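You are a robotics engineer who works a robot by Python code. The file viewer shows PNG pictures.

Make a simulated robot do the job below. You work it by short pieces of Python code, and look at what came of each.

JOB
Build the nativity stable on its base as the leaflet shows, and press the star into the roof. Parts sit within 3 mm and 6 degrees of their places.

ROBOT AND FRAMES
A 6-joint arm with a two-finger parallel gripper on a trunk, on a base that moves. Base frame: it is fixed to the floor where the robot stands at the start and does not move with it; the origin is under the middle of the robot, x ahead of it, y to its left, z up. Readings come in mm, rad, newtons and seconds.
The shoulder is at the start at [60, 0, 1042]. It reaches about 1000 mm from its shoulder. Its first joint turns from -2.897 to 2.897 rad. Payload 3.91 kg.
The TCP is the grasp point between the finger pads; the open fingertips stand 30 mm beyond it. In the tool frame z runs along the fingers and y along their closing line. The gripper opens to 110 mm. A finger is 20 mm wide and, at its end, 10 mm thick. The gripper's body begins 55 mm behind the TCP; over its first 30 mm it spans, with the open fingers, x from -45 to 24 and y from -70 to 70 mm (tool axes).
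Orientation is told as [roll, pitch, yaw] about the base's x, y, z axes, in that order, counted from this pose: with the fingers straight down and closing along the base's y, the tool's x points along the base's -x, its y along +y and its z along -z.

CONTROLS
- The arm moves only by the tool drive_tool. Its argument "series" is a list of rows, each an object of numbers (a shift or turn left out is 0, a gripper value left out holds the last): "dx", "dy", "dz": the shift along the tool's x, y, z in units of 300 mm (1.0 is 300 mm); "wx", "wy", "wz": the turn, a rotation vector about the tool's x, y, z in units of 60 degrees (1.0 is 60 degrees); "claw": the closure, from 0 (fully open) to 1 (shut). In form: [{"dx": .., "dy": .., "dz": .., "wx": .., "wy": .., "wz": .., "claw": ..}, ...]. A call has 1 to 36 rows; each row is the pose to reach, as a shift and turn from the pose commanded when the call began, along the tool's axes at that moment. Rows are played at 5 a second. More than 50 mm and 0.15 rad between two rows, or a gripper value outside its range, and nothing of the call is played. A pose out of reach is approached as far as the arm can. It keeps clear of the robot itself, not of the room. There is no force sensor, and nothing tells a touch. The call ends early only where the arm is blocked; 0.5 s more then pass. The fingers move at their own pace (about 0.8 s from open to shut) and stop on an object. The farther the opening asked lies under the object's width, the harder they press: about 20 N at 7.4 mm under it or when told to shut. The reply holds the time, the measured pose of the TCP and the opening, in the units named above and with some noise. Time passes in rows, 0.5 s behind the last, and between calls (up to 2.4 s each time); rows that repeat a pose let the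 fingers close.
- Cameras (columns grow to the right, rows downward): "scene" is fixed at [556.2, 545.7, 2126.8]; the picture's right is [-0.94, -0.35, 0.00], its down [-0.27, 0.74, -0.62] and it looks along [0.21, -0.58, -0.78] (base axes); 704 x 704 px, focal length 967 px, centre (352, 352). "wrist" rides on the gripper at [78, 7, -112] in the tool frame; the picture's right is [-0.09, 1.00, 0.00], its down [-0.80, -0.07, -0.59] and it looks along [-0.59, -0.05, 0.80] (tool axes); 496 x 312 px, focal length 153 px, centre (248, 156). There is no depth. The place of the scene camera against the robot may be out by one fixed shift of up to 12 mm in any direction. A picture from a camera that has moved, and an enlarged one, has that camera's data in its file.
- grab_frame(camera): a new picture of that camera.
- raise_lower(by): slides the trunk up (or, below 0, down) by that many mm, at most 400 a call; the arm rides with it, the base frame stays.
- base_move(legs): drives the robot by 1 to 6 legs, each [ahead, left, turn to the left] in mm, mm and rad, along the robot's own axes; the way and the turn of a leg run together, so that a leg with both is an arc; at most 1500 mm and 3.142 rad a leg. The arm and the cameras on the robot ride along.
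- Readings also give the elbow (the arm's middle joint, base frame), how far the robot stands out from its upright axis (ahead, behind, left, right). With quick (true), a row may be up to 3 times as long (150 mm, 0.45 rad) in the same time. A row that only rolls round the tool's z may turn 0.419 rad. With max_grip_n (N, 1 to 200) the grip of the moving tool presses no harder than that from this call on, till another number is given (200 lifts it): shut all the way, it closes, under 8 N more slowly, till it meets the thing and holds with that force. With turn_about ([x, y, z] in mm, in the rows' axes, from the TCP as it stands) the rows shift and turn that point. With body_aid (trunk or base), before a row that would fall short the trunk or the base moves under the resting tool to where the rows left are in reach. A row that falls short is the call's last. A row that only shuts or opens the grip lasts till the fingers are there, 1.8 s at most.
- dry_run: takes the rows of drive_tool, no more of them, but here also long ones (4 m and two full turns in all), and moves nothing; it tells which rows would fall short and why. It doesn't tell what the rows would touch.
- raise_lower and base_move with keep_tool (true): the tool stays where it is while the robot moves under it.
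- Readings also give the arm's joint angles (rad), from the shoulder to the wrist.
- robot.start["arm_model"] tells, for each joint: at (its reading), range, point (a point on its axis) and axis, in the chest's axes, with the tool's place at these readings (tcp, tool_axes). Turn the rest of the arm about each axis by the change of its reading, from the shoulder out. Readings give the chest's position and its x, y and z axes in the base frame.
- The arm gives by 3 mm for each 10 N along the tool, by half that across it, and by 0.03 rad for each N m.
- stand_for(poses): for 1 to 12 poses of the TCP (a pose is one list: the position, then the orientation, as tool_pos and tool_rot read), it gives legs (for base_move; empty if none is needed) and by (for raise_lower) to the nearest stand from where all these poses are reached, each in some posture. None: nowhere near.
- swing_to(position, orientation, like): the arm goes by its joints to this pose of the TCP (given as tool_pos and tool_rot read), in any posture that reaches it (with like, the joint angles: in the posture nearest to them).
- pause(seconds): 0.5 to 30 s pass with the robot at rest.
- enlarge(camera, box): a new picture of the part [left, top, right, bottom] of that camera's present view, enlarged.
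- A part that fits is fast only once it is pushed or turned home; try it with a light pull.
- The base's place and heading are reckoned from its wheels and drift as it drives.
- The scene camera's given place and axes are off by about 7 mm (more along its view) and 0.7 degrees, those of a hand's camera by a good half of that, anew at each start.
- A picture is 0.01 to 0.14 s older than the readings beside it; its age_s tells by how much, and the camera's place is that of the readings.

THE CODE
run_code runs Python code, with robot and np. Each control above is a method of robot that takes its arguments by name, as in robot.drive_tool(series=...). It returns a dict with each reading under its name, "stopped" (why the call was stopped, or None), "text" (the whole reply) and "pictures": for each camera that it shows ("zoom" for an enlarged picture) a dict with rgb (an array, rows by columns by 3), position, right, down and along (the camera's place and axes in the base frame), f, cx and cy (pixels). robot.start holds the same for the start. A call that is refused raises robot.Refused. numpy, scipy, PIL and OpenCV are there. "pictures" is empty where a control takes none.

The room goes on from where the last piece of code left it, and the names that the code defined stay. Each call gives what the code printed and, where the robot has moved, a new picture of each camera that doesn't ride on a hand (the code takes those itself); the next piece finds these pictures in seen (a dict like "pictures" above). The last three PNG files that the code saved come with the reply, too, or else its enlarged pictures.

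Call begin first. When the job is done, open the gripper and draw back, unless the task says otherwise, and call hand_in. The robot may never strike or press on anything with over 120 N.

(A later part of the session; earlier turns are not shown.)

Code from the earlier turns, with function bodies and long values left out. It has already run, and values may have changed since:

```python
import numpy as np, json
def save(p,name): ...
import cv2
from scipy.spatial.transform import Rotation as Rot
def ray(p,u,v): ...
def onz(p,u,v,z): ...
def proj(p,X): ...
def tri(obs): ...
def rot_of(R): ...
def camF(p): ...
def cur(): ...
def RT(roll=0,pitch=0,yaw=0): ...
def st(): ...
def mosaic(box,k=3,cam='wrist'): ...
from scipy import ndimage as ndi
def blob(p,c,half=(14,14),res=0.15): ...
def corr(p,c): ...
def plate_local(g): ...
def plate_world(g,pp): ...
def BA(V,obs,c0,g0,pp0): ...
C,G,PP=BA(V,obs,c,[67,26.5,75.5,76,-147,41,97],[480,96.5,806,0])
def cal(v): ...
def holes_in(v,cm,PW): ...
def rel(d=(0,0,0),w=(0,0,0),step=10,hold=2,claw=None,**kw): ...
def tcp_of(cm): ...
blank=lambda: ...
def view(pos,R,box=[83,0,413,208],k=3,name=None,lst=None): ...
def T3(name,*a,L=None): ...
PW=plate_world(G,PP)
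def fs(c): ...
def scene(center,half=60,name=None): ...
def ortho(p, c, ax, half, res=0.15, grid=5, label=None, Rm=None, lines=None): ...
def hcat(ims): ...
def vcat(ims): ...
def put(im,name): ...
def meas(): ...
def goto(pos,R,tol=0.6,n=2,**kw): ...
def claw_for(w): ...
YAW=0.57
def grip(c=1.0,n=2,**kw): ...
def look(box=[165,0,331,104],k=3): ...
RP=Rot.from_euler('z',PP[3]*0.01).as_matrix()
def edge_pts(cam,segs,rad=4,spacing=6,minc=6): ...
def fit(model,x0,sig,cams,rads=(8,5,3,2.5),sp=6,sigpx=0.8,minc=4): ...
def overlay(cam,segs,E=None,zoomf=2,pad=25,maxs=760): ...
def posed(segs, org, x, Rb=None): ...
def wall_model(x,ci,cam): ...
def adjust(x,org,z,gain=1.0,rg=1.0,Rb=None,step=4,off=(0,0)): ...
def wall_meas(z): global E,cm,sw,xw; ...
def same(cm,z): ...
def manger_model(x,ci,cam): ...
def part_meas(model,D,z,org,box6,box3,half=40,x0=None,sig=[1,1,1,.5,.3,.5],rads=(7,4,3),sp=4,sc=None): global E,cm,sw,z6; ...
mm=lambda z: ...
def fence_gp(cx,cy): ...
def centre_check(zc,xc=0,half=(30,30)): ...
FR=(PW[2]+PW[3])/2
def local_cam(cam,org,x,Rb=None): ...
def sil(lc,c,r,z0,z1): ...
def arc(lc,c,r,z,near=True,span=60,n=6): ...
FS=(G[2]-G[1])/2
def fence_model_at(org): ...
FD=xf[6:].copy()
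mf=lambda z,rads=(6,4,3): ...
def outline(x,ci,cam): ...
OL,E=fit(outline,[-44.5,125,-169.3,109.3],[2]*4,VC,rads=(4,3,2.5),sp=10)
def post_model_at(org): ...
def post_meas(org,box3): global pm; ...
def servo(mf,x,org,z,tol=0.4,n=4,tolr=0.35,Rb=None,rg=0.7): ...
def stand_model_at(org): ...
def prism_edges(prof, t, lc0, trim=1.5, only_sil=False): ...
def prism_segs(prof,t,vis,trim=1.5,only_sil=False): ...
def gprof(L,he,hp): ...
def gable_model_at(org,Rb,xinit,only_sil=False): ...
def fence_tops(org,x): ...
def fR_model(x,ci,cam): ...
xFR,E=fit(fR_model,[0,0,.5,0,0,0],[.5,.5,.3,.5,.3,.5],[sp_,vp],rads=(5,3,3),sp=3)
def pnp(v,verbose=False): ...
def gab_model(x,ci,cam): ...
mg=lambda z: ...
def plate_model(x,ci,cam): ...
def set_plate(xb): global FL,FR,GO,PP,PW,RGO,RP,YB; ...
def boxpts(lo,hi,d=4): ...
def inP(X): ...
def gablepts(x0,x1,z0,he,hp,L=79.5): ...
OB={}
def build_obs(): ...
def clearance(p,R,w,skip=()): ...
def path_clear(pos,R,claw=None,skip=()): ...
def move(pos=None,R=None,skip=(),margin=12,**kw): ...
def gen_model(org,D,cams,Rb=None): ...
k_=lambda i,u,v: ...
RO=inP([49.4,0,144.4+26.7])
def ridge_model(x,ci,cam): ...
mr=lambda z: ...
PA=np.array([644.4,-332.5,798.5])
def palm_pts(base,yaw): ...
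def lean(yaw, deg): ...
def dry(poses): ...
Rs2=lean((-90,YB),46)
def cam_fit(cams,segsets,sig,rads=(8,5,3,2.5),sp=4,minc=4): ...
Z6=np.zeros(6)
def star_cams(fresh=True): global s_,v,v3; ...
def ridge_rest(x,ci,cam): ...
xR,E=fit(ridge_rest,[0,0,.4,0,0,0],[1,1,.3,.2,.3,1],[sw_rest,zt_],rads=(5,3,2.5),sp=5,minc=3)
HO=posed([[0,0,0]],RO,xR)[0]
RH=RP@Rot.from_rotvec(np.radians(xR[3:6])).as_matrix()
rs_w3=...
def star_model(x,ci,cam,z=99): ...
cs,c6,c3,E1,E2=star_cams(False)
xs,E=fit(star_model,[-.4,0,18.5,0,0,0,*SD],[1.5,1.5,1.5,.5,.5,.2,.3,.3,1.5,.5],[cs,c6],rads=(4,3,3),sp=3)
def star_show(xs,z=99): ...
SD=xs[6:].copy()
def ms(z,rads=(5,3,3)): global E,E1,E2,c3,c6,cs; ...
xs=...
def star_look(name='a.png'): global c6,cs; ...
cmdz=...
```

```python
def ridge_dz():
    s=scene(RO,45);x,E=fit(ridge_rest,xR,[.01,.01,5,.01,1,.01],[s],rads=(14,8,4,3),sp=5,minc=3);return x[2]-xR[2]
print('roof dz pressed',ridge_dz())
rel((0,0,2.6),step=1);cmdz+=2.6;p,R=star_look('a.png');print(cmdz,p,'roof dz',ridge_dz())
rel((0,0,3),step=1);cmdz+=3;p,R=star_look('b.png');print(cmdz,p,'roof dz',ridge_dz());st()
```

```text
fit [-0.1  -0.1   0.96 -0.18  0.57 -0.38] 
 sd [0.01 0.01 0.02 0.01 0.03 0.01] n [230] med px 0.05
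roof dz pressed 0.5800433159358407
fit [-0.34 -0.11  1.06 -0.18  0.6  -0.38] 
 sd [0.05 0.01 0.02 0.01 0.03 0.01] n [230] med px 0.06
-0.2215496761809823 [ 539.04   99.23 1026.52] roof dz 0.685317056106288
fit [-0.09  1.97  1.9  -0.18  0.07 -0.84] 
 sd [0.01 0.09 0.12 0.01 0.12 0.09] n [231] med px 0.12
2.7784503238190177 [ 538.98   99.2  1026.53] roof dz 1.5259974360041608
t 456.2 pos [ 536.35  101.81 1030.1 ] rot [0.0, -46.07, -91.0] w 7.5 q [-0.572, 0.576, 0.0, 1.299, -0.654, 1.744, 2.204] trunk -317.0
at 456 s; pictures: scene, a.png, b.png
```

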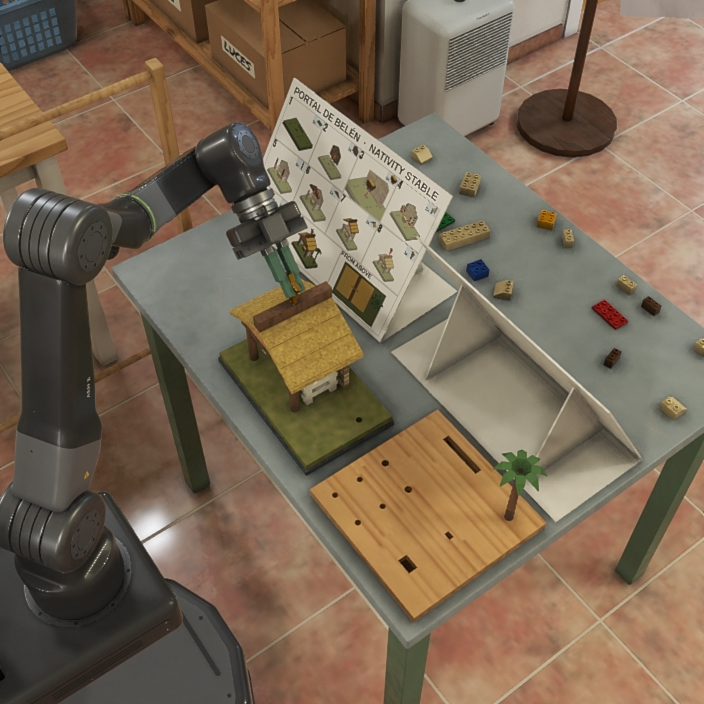

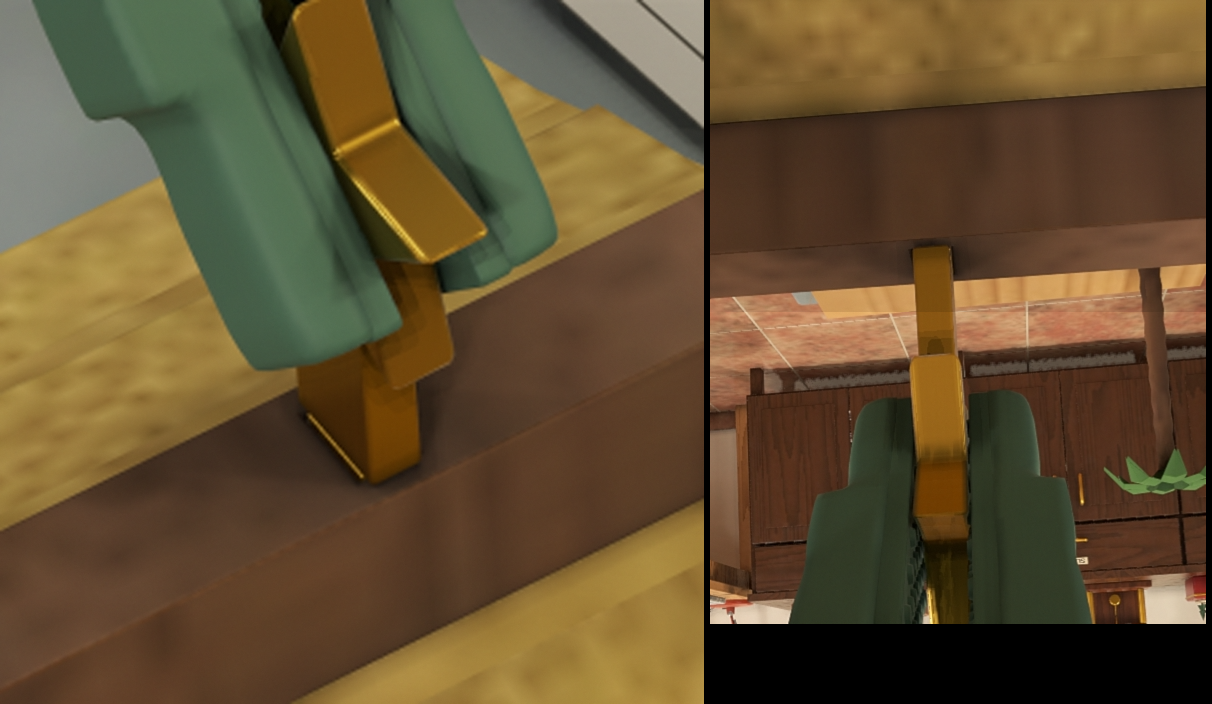

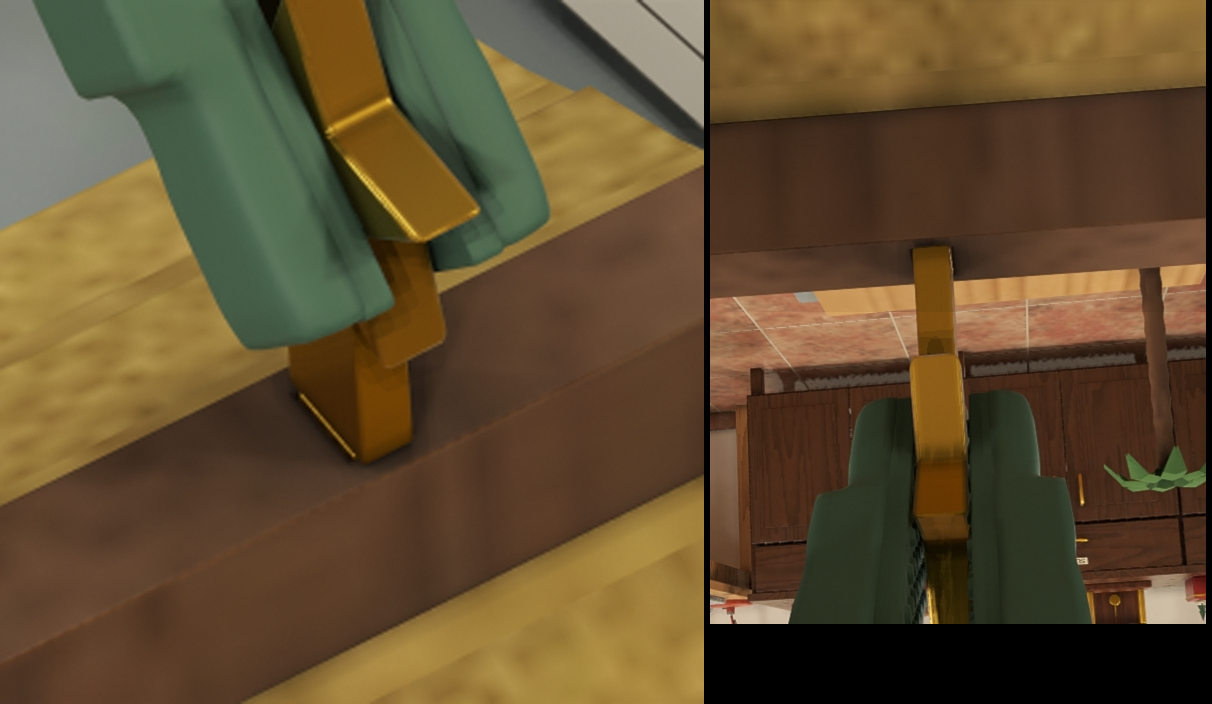

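```python
rel((0,0,-4.5),step=1);p,R=star_look('c.png');print(p);rel((0,0,1.2));grip(claw_for(28),2);st()
rel(-Rs2[:,2]*70,step=10);st()
OB['star']=inP(boxpts((45,-23,171),(54,23,236)))
move([520,170,1130],Rs2);move([480,120,1130],RT(0,-10,YB),claw=0.0)
move([430,90,1010],RT(0,-20,YB),hold=3)
v=mosaic([124,40,124+248,40+156],6);v1=pnp(v,True)[0];save(v1,'a.png')
sw_rest=scene(RO,45,'b.png');
```

```text
[ 539.05   99.06 1026.38]
t 459.4 pos [ 537.57  101.42 1026.9 ] rot [0.06, -46.01, -91.51] w 28.7 q [-0.571, 0.581, 0.0, 1.299, -0.651, 1.744, 2.211] trunk -317.0
t 461.5 pos [ 538.22  152.35 1075.4 ] rot [0.06, -46.01, -91.51] w 28.7 q [-0.648, 0.611, 0.0, 1.114, -0.644, 1.915, 2.175] trunk -317.0
pnp [] edges [75 33 23  1] [ 0.21  0.28 -0.2  -0.   -0.03  0.17] res 0.17
at 469 s; pictures: scene, c.png, a.png, b.png
```

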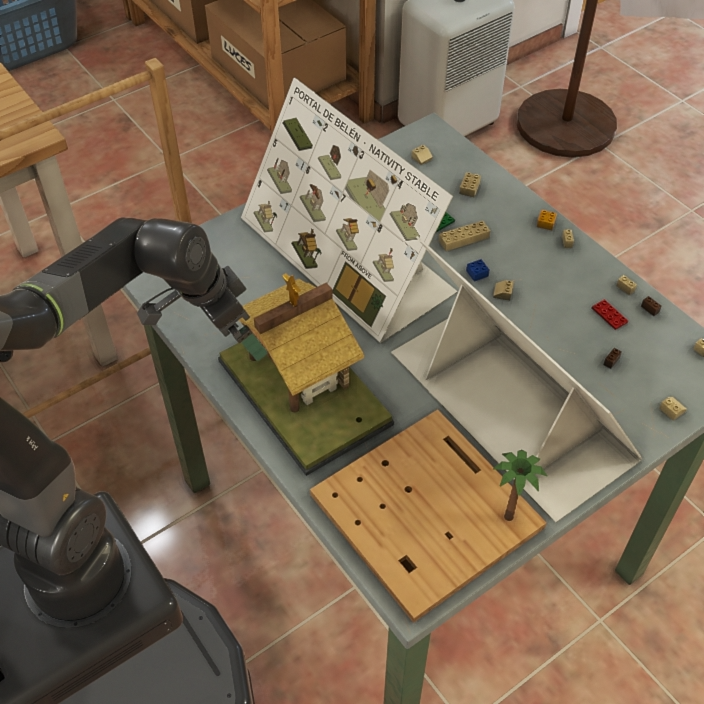

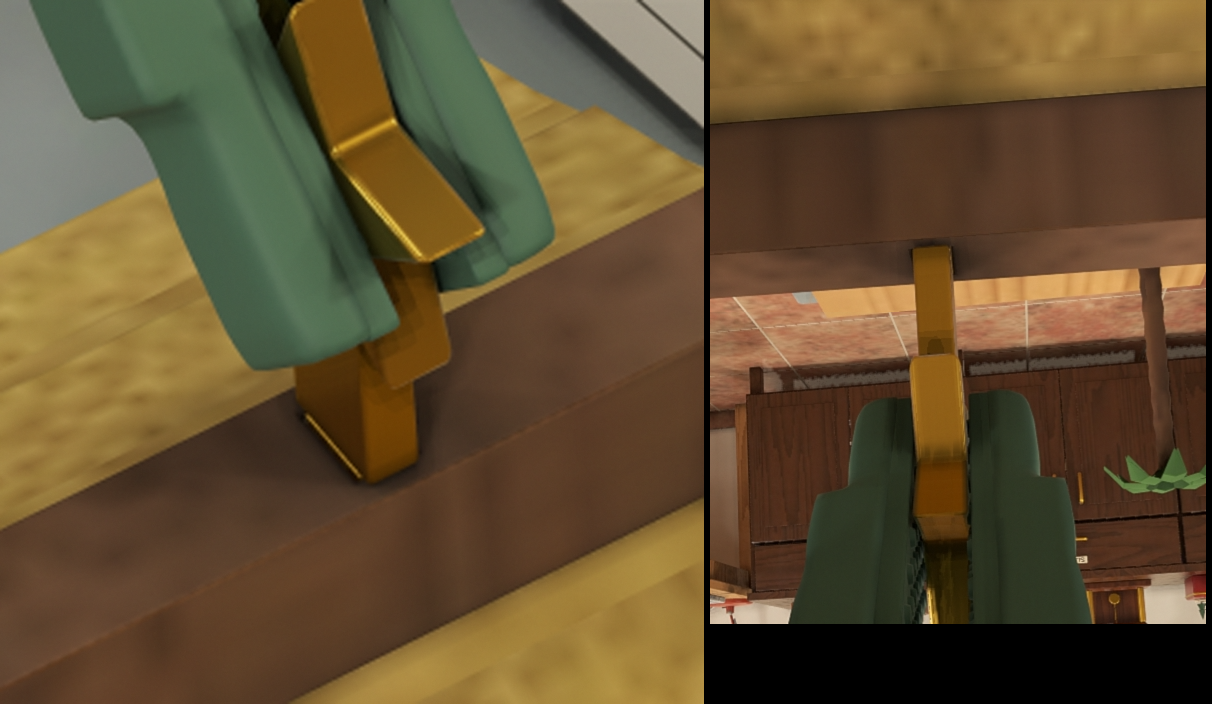

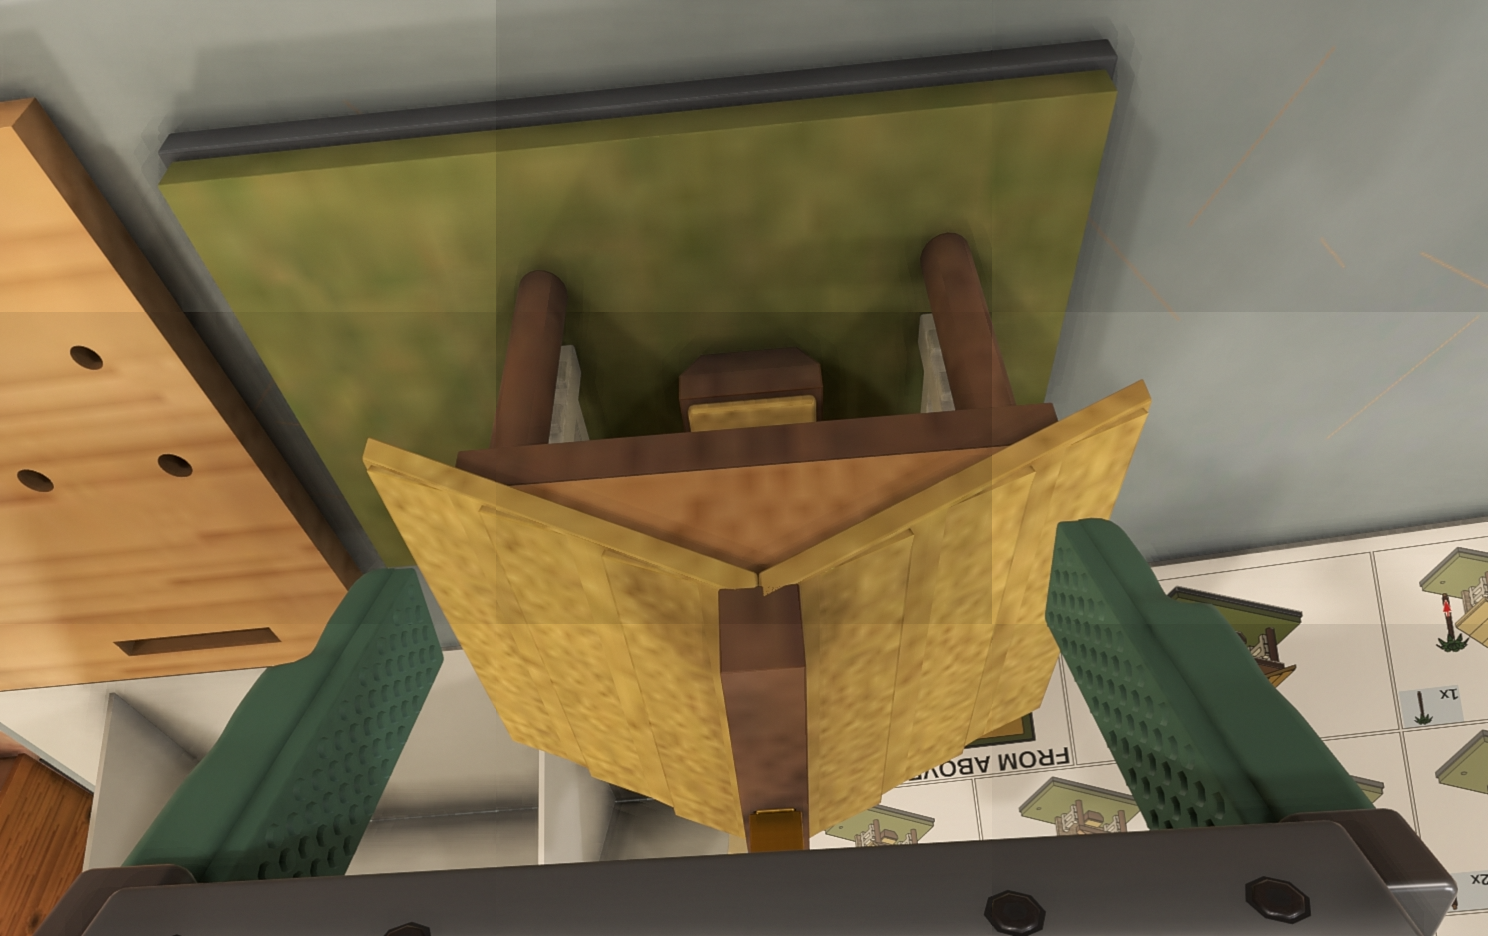

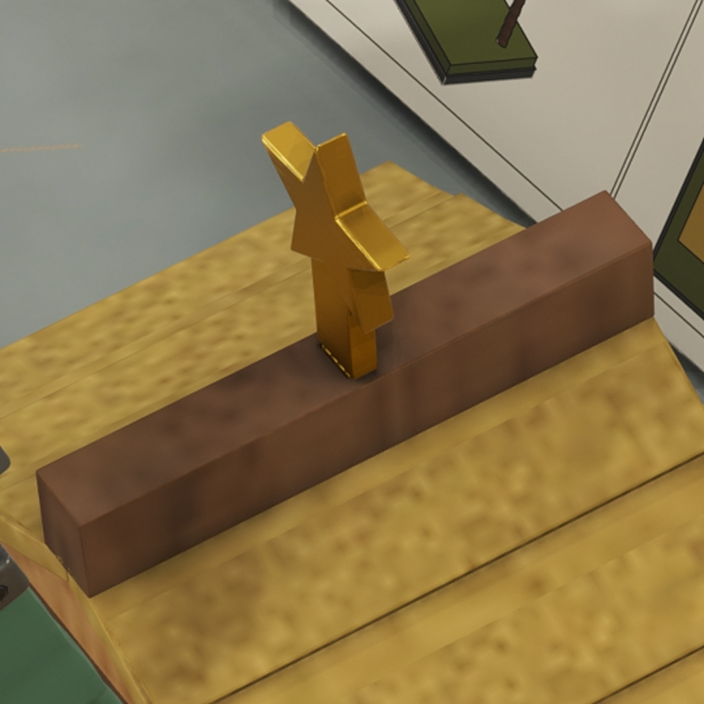

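```python
def Rpalm(yaw,t=70): return RT(0,-t,yaw)
def palm_tcp(base,R,h=90,zc=18): return np.array(base,float)+[0,0,h]-zc*R[:,2]
Rp1=Rpalm(45+YAW);Rp2=Rpalm(45+YB);pp1=palm_tcp(PA,Rp1);pp2=palm_tcp(PW[6],Rp2)
OB['trunk']=boxpts((-6,-6,0),(6,6,130))+PA;OB['palm']=OB['palm'][OB['palm'][:,2]>PA[2]+128]
print(pp1,clearance(pp1,Rp1,30,skip=('trunk',)),clearance(pp1,Rp1,30,skip=('trunk','palm')))
print(pp2,clearance(pp2,Rp2,30))
R3=Rpalm(120);print(clearance(palm_tcp(PW[6]+[0,0,25],R3),R3,14))
dry([([430,-100,1060],RT(0,-20,10)),([500,-380,1020],RT(0,-45,30)),(pp1-80*Rp1[:,2],Rp1),(pp1,Rp1),(pp1+[0,0,50],Rp1),(pp2+[0,-40,45],Rp2),(pp2+[0,0,25],Rp2),(palm_tcp(PW[6]+[0,0,25],R3),R3),(pp2+[0,0,25],Rp2),(pp2,Rp2),(pp2-80*Rp2[:,2],Rp2)])
```

```text
[ 632.56 -344.58  894.66] (16.430224800221353, 'palm') (38.01641633970183, 'table')
[547.93 -66.54 901.96] (17.695855607672858, 'roof')
(9.047115969378167, 'palm')
would fall short: row 8, 9 (row 8: joint 5 at its end (1 is at the shoulder); short by 4.0 mm and 0.244 rad; another posture of the arm reaches the last pose; with body_aid the robot looks for a place from which the rows are in reach)
at 469 s; pictures: scene
```

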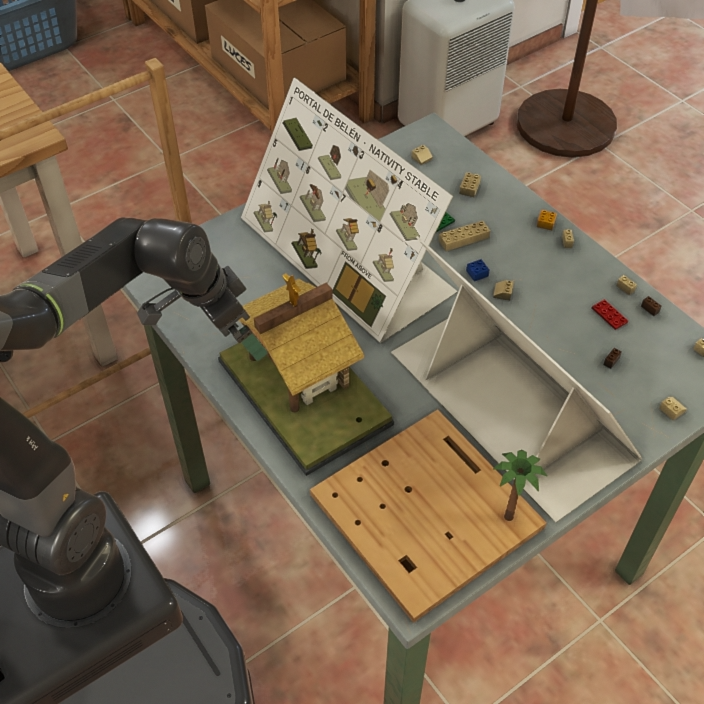

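```python
move([400,60,1060],RT(0,-20,0),claw=claw_for(32));move([430,-100,1060],RT(0,-20,10));move([500,-380,1020],RT(0,-45,30));st()
goto(pp1-80*Rp1[:,2],Rp1,step=25);st()
v=mosaic([207,60,207+82.67,60+156],6);PV=[cal(v)]
goto(pp1,Rp1,step=8,skip=('trunk',));st();print(pp1,meas()[0])
v=mosaic([207,60,207+82.67,60+156],6);PV.append(cal(v));c_=PV[-1];p,R=tcp_of(c_)
s_=scene(PA+[0,0,70],55)
put(hcat([PV[0]['rgb'],v['rgb'],ortho(c_,p+R@[0,0,18],'yx',(25,45),res=0.1,Rm=R)]),'a.png');save(s_,'b.png')
```

```text
t 474.6 pos [ 500.06 -378.32 1021.6 ] rot [-0.11, -44.86, 30.31] w 32.3 q [0.88, 0.59, 0.0, 1.052, 0.785, 1.407, -1.51] trunk -317.0
t 477.8 pos [ 580.07 -398.99  922.  ] rot [-0.63, -69.84, 46.35] w 32.3 q [0.915, 0.993, 0.0, 0.796, 1.197, 1.627, -1.831] trunk -317.0
t 482.0 pos [ 633.7  -346.03  896.1 ] rot [0.92, -70.19, 44.46] w 32.3 q [0.805, 1.009, 0.0, 0.846, 1.23, 1.501, -1.845] trunk -317.0
[ 632.56 -344.58  894.66] [ 633.12 -345.72  896.19]
at 482 s; pictures: scene, a.png, b.png
```

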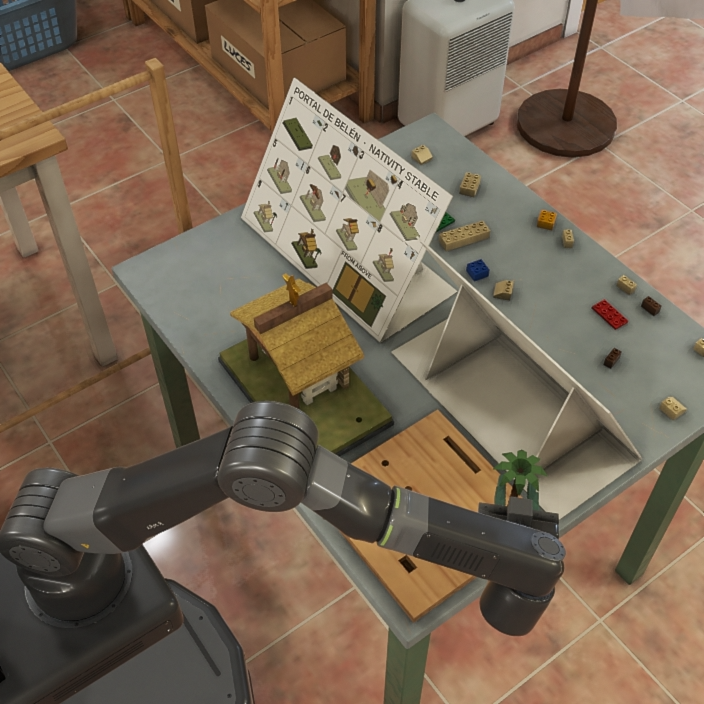

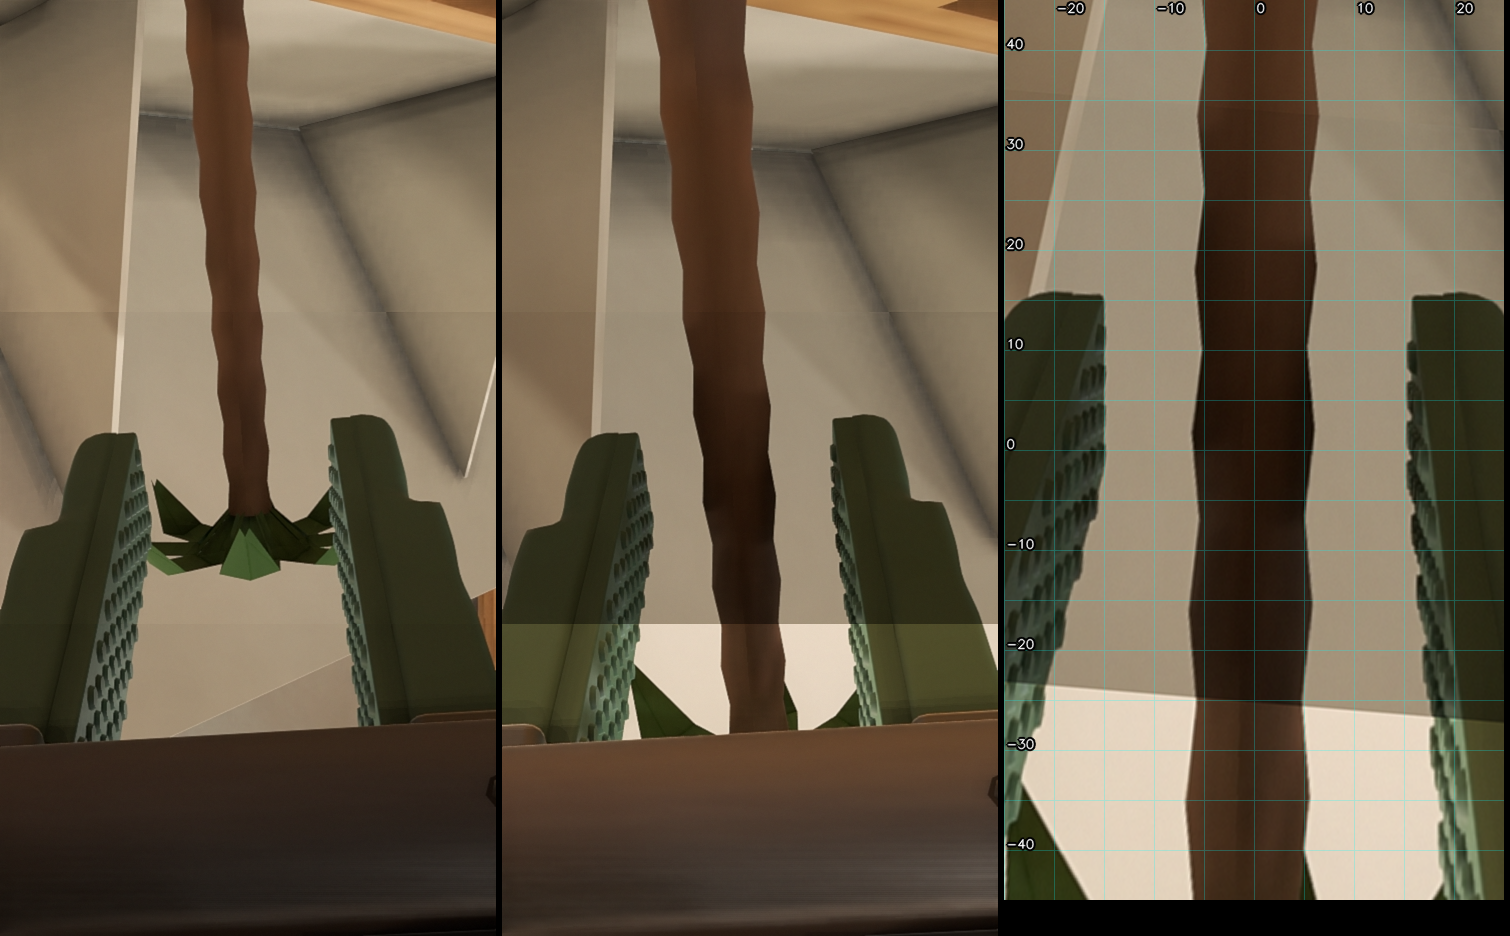

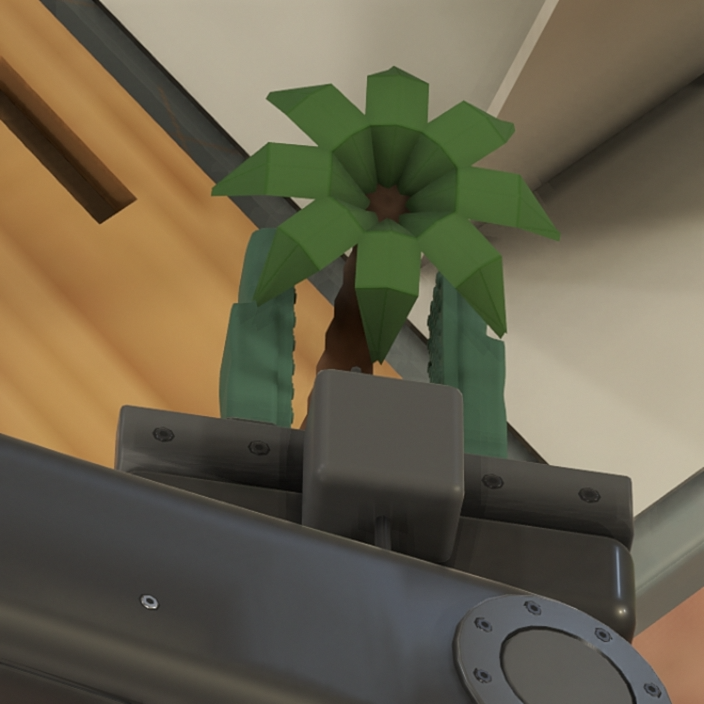

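```python
v=mosaic([207,15,207+82.67,15+52],6);F0=cal(v)
rel(Rp1[:,1]*0.2);grip(1.0,3);st();GPm=meas();print(GPm[0],np.degrees(rot_of(GPm[1])))
v=mosaic([207,15,207+82.67,15+52],6);F1=cal(v);sA=scene(PA+[0,0,135],35)
rel((0,0,6),step=3);rel((0,0,20),step=5);st();OB.pop('palm');OB.pop('trunk')
v=mosaic([207,15,207+82.67,15+52],6);F2=cal(v);sB=scene(PA+[0,0,161],35)
put(hcat([F0['rgb'],F1['rgb'],F2['rgb']]),'a.png');put(hcat([sA['rgb'],sB['rgb']]),'b.png')
```

```text
t 483.9 pos [ 633.81 -346.56  895.8 ] rot [1.03, -70.19, 44.35] w 11.2 q [0.805, 1.011, 0.0, 0.843, 1.23, 1.503, -1.843] trunk -317.0
[ 633.25 -346.26  895.89] [  1.09 -70.21  44.28]
t 486.3 pos [ 632.23 -345.81  922.  ] rot [1.03, -70.19, 44.23] w 11.2 q [0.805, 0.974, 0.0, 0.836, 1.229, 1.517, -1.801] trunk -317.0
at 486 s; pictures: scene, a.png, b.png
```

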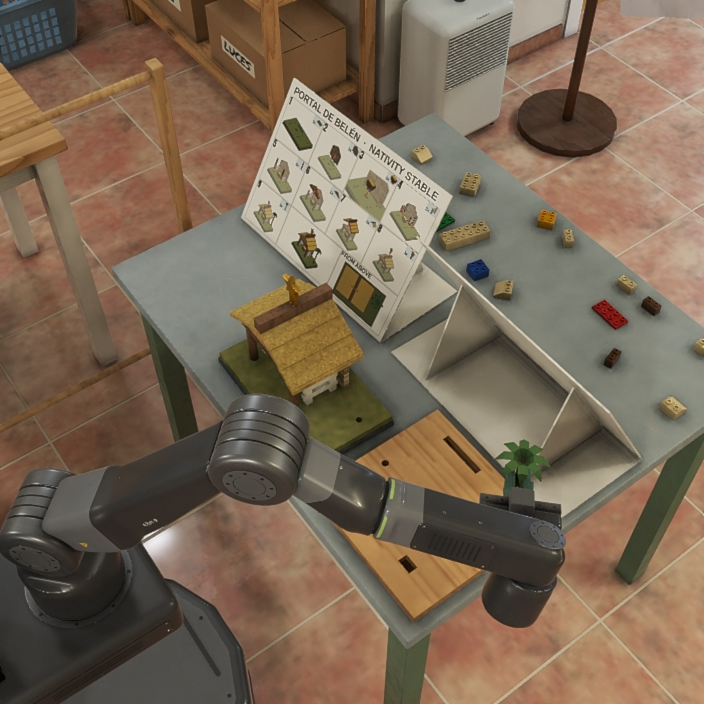

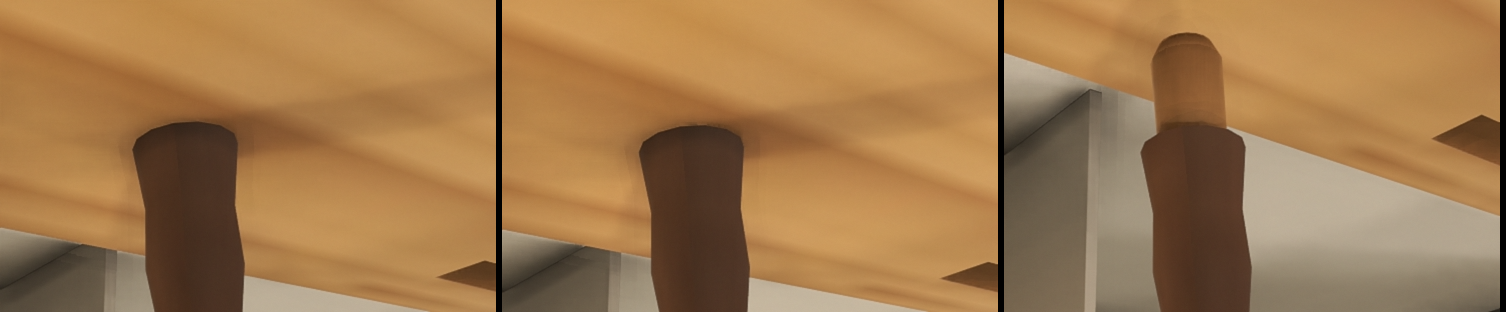

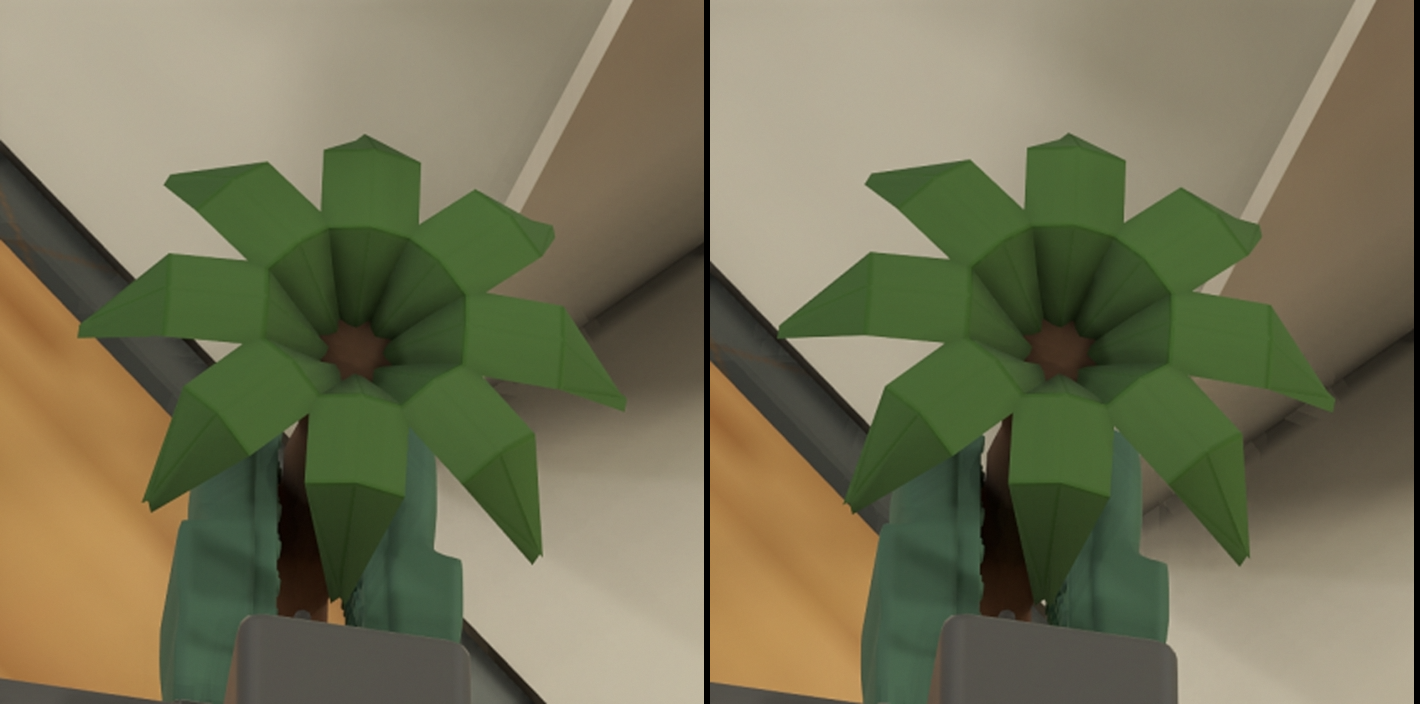

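```python
# palm foot in the tool frame as grasped
def palm_model_at(org,Rb,z=99):
    def m(x,ci,cam):
        Rf,r,td=x[6:9];lc=local_cam(cam,org,x,Rb);c=(0,0)
        s=arc(lc,c,Rf,0,span=50,n=6)
        if z>3: s+=sil(lc,c,r,max(-8.5,-z+2),-1.5)
        if z>12.5: s+=arc(lc,c,r-1,-td,span=50,n=5)
        return posed(s,org,x,Rb)
    return m
I3=np.eye(3);m=palm_model_at(PA,I3,0)
for F in (F0,F1):
    x,E=fit(m,[0,0,0,0,0,0,7,4.95,11.5],[.6,.6,1,.01,.01,.01,.3,.01,.01],[F],rads=(12,8,4,3),sp=3)
p1,R1=tcp_of(F1);foot_t=R1.T@(PA+x[:3]-p1);up_t=R1.T@np.array([0,0,1.]);print(foot_t,up_t*100)
Rgoal=Rot.from_euler('z',np.radians(YB-YAW)).as_matrix()@R1
def tcp_for(foot): return np.array(foot)-Rgoal@foot_t
rel((0,0,25),step=12)
move(tcp_for(PW[6]+[-15,-60,45]),Rgoal,step=22);st()
goto(tcp_for(PW[6]+[0,0,40]),Rgoal,step=12)
goto(tcp_for(PW[6]+[0,0,19]),Rgoal,step=6);st()
cm,p,R=look([83,0,83+330.6,104]);z6=same(cm,mosaic([207,0,207+82.67,52],6));sC=scene(PW[6]+[0,0,154],35)
put(hcat([z6['rgb'],sC['rgb']]),'a.png');save(cm,'b.png');print(p+R@foot_t-PW[6])
```

```text
fit [ 0.97 -0.57  0.78 -0.    0.    0.    7.15  4.95 11.5 ] 
 sd [1.09 0.99 0.58 0.01 0.01 0.01 0.25 0.01 0.01] n [26] med px 0.19
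fit [ 0.89 -0.56  0.82 -0.    0.    0.    7.15  4.95 11.5 ] 
 sd [1.06 0.97 0.56 0.01 0.01 0.01 0.25 0.01 0.01] n [26] med px 0.16
[84.82  0.11 49.49] [-94.09   0.64 -33.85]
t 490.7 pos [ 530.87 -128.78  947.3 ] rot [-0.29, -69.9, 44.06] w 11.2 q [0.642, 0.527, 0.0, 1.583, 1.342, 1.26, -2.051] trunk -317.0
t 496.6 pos [546.81 -69.23 921.1 ] rot [0.8, -70.53, 42.51] w 11.2 q [0.515, 0.545, 0.0, 1.663, 1.456, 1.138, -2.128] trunk -317.0
pnp [] edges [ 0  9  4 13] [ 0.14 -0.23  0.24  0.1   0.07 -0.21] res 0.19
tcp [547.44 -68.23 920.89] [  0.47 -70.48  42.8 ]
[ 0.38 -0.59 18.6 ]
at 497 s; pictures: scene, a.png, b.png
```

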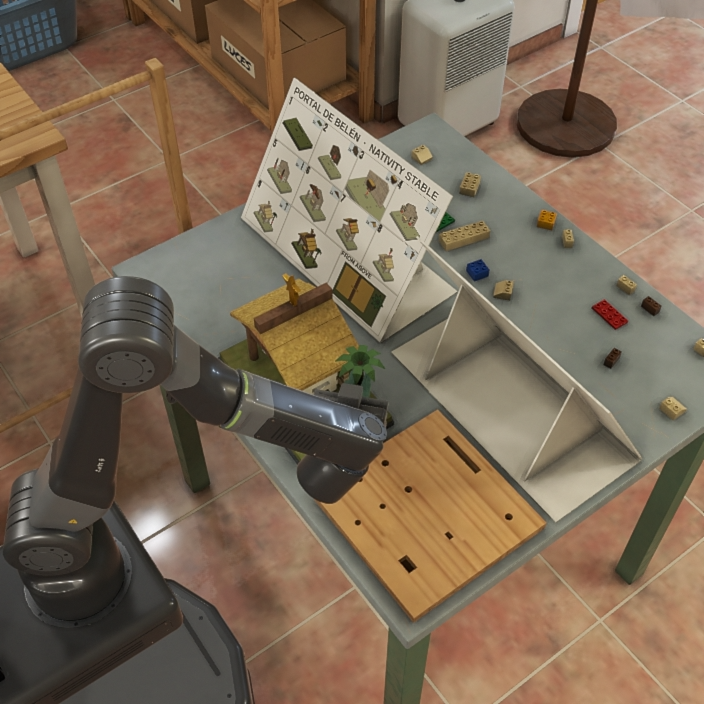

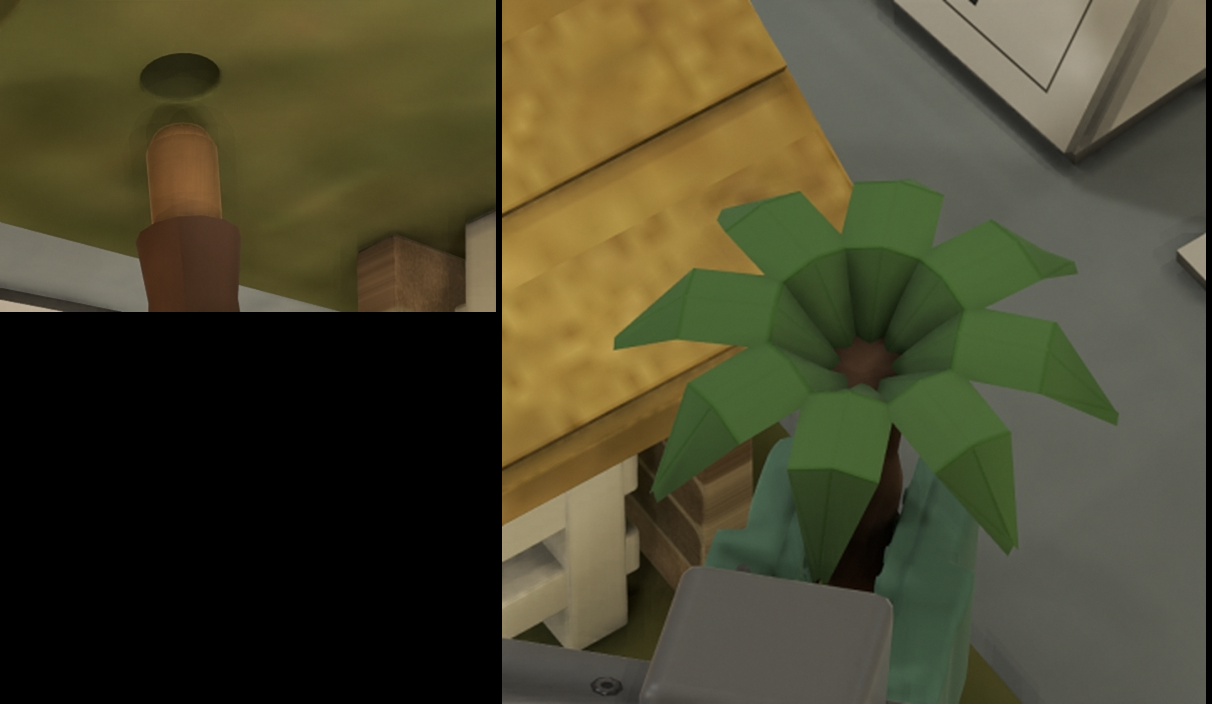

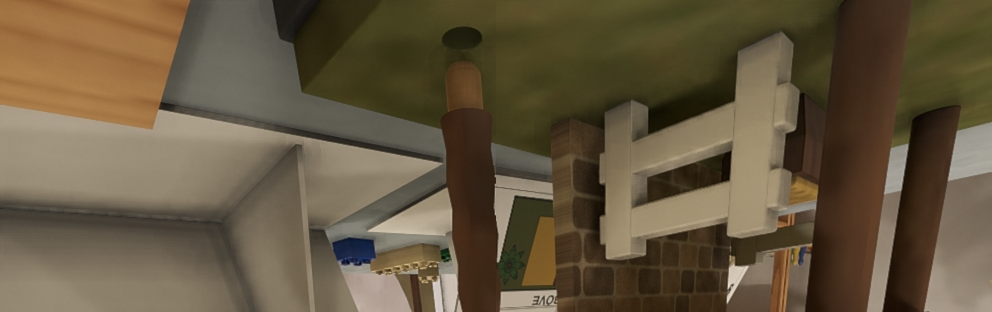

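```python
sH=scene(PA,25);bh=blob(sH,np.array([PA[0],PA[1],797.3]),half=(14,14));print('tray hole (scene)',bh[1],np.array(bh[2])*4)
def marker(cam,u,v_):
    im=np.asarray(cam['rgb']).astype(float);m=(im[...,0]>im[...,1]*1.1);yy,xx=np.mgrid[:m.shape[0],:m.shape[1]]
    m&=np.hypot(xx-u,yy-v_)<42;lab,n=ndi.label(m);k=lab[int(v_),int(u)];yy,xx=np.nonzero(lab==k);return xx.mean()+.5,yy.mean()+.5
mA=marker(sA,357,352);o,d=ray(sA,*mA)
t=((bh[1][:2]-o[:2])@d[:2])/(d[:2]@d[:2]);top=o+t*d;print('crown marker at grasp',top,'height',top[2]-799)
HT=top[2]-799
def palm_meas(z,fresh=True):
    global cm,z6,sC
    if fresh: v3=mosaic([165,0,165+248,104],3);v6=mosaic([207,0,207+82.67,52],6);sC=scene(PW[6]+[0,0,135+z],35);c3,c6=cal(v3),cal(v6)
    else: c3,c6=cm,z6
    lcp=local_cam(c3,PW[0],Z6);a=FD[0]/2-.15
    land=np.concatenate([posed(sil(lcp,(0,0),7.9,8,45),PW[0],[-.2,.2,0,0,0,0]),
        posed([[(g*FS-a+1.5,-a,.15),(g*FS+a-1.5,-a,.15)] for g in(-1,1)]+[[(g*FS+a,-a,2),(g*FS+a,-a,11)] for g in(-1,1)]+[[(g*FS-a,a,2),(g*FS-a,a,11)] for g in(-1,1)]+[[(g*FS-a,-a+1.5,.15),(g*FS-a,a-1.5,.15)] for g in(-1,1)],FR,xFR),
        posed([[(OL[1],OL[2]+4,0),(OL[1],OL[2]+22,0)],[(OL[1],OL[2]+50,0),(OL[1],OL[2]+80,0)],[(OL[1]-45,OL[2],0),(OL[1]-4,OL[2],0)]],PP[:3],Z6)])
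    lch=local_cam(c6,PW[6],Z6);hole=posed(arc(lch,(0,0),5.45,0,span=180 if z>16.5 else 85,n=24),PW[6],Z6)
    d,E1,med=cam_fit([c3,c6],[land,hole],[.7,.7,.7,.15,.15,.15],rads=(7,5,3,2.5),sp=2.5,minc=3);c3,c6=corr(c3,d),corr(c6,d)
    p,R=tcp_of(c6);foot=p+R@foot_t;up=R@up_t
    o,dd=ray(sC,*marker(sC,*proj(sC,foot+up*HT)));o=o-up*HT
    X,e=tri([(dict(position=o,along=dd,right=np.zeros(3),down=np.zeros(3),cx=0,cy=0,f=1),0,0),(c6,*proj(c6,foot))])
    print('corr',d,round(med,2),'| foot by grasp',RP.T@(foot-PW[6]),'by crown',RP.T@(X-PW[6]),np.round(e,2),'tilt deg',np.degrees(RP.T@up)[:2])
    m=palm_model_at(PW[6],RP,z);x=np.r_[RP.T@(foot-PW[6]),0,0,0,7.15,4.95,11.5]
    put(hcat([overlay(c6,np.concatenate([m(x,0,c6),hole]),E1[1],3,pad=40),overlay(c3,land,E1[0],2,maxs=900)]),'a.png')
    return RP.T@(foot-PW[6]),RP.T@(X-PW[6]),RP.T@up,c6
fa,fb,up,c6=palm_meas(19)
```

```text
tray hole (scene) [ 645.04 -331.78  797.3 ] [12.28 12.32]
crown marker at grasp [ 645.73 -332.72  932.8 ] height 133.80275538748356
corr [ 0.34 -0.26  0.    0.07  0.09 -0.35] 0.19 | foot by grasp [ 0.18 -0.65 18.58] by crown [ 2.4   0.51 17.51] [0.62 0.62] tilt deg [-0.41  0.01]
at 497 s; pictures: a.png
```

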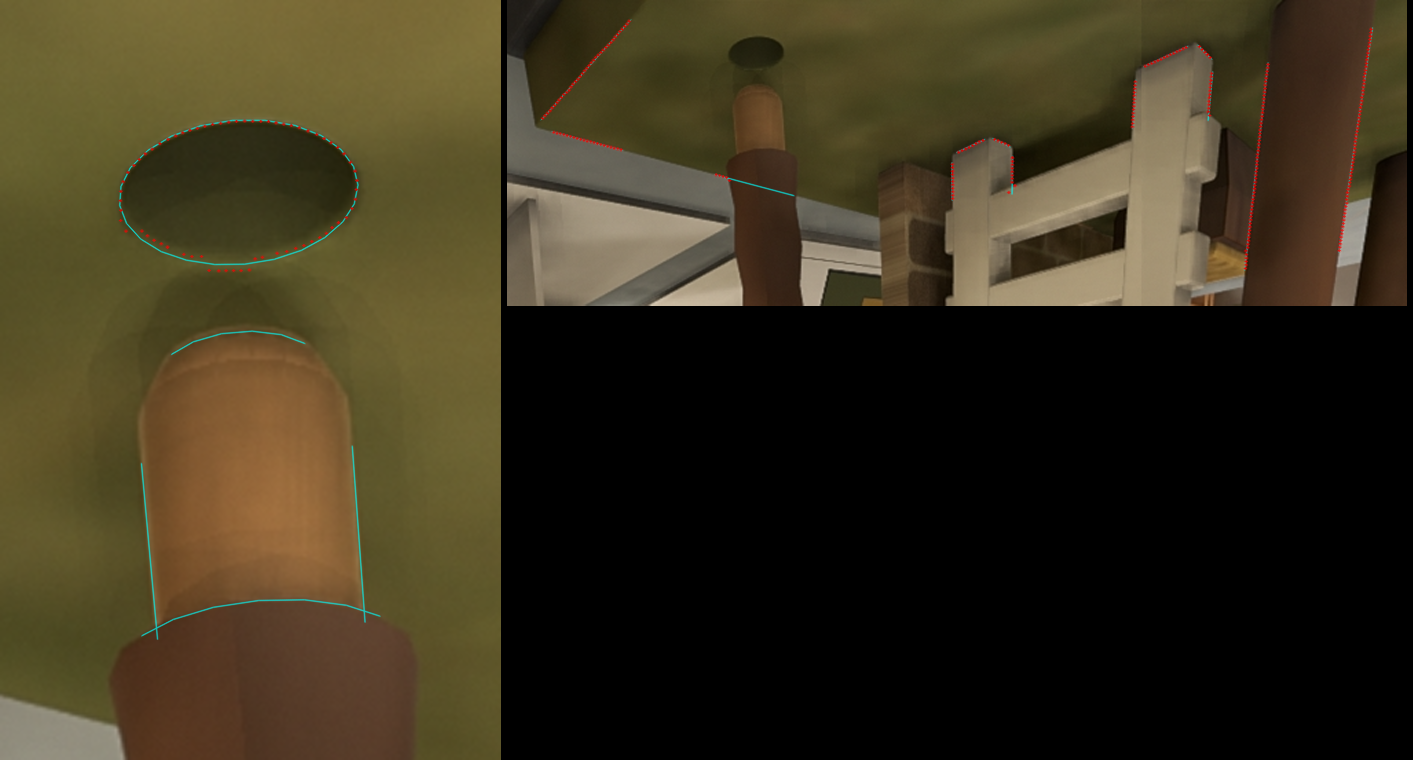

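```python
def tipmid(cam,pairs,z): return np.mean([(onz(cam,*a,z)+onz(cam,*b,z))/2 for a,b in pairs],0),[np.round(np.linalg.norm(onz(cam,*a,z)-onz(cam,*b,z)),1) for a,b in pairs]
pA=[((80,331),(625,404)),((166,183),(537,558))];pC=[((113,345),(616,418)),((218,218),(511,549))][:1]
for z in (929.5,930.5): print('grasp: crown axis - hole',z,tipmid(sA,pA[:1],z)[0]-bh[1],tipmid(sA,pA,z))
p,R=tcp_of(c6);foot=p+R@foot_t;upw=R@up_t
for hz in (130.5,131.5):
    cA=tipmid(sA,pA[:1],799+hz)[0];cC=tipmid(sC,pC,foot[2]+hz)[0]
    print(hz,'foot by tips',RP.T@(cC-upw*hz-(cA-bh[1])*[1,1,0]-PW[6]),'by grasp',fa)
Z=lambda im,u,v_:cv2.resize(np.asarray(im['rgb'])[v_-20:v_+20,u-20:u+20],None,fx=8,fy=8,interpolation=cv2.INTER_CUBIC)
put(hcat([Z(sA,80,331),Z(sA,625,404),Z(sC,113,345),Z(sC,616,418)]),'a.png')
```

```text
grasp: crown axis - hole 929.5 [  0.07  -1.47 132.2 ] (array([ 644.92, -333.16,  929.5 ]), [np.float64(77.3), np.float64(77.4)])
grasp: crown axis - hole 930.5 [ -0.45  -1.85 133.2 ] (array([ 644.4 , -333.54,  930.5 ]), [np.float64(77.2), np.float64(77.4)])
130.5 foot by tips [ 1.53 -0.13 18.58] by grasp [ 0.18 -0.65 18.58]
131.5 foot by tips [ 1.6  -0.38 18.58] by grasp [ 0.18 -0.65 18.58]
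at 497 s; pictures: a.png
```

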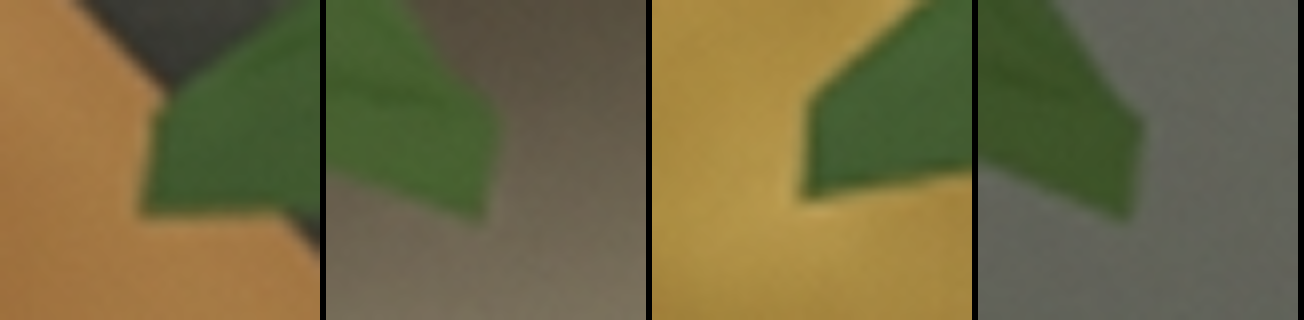

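```python
dray=foot-c6['position'];dray/=np.linalg.norm(dray);foot_t=foot_t+R.T@dray*0.6
def pm_(z):
    fa,fb,up,c=palm_meas(z);return np.r_[fa,np.degrees([-up[1],up[0],0])]
x=np.r_[RP.T@(p+R@foot_t-PW[6]),np.degrees([-up[1],up[0],0])];print(x)
xa=servo(pm_,x,PW[6],13.2,tol=0.45,rg=0.6,tolr=0.45);print(xa)
```

```text
[ 0.6  -0.28 18.37 -0.01 -0.41  0.  ]
corr [-0.09 -0.58 -1.05  0.04  0.08 -0.29] 0.16 | foot by grasp [ 0.35  0.95 12.93] by crown [ 2.05  1.62 12.12] [0.67 0.67] tilt deg [ 0.08 -0.33]
corr [ 0.62 -0.53 -0.54  0.2  -0.04 -0.31] 0.18 | foot by grasp [-0.24  0.07 13.34] by crown [ 1.43  0.74 12.55] [0.64 0.64] tilt deg [ 0.06 -0.33]
[-0.24  0.07 13.34  0.33  0.06  0.  ]
at 498 s; pictures: scene, a.png
```

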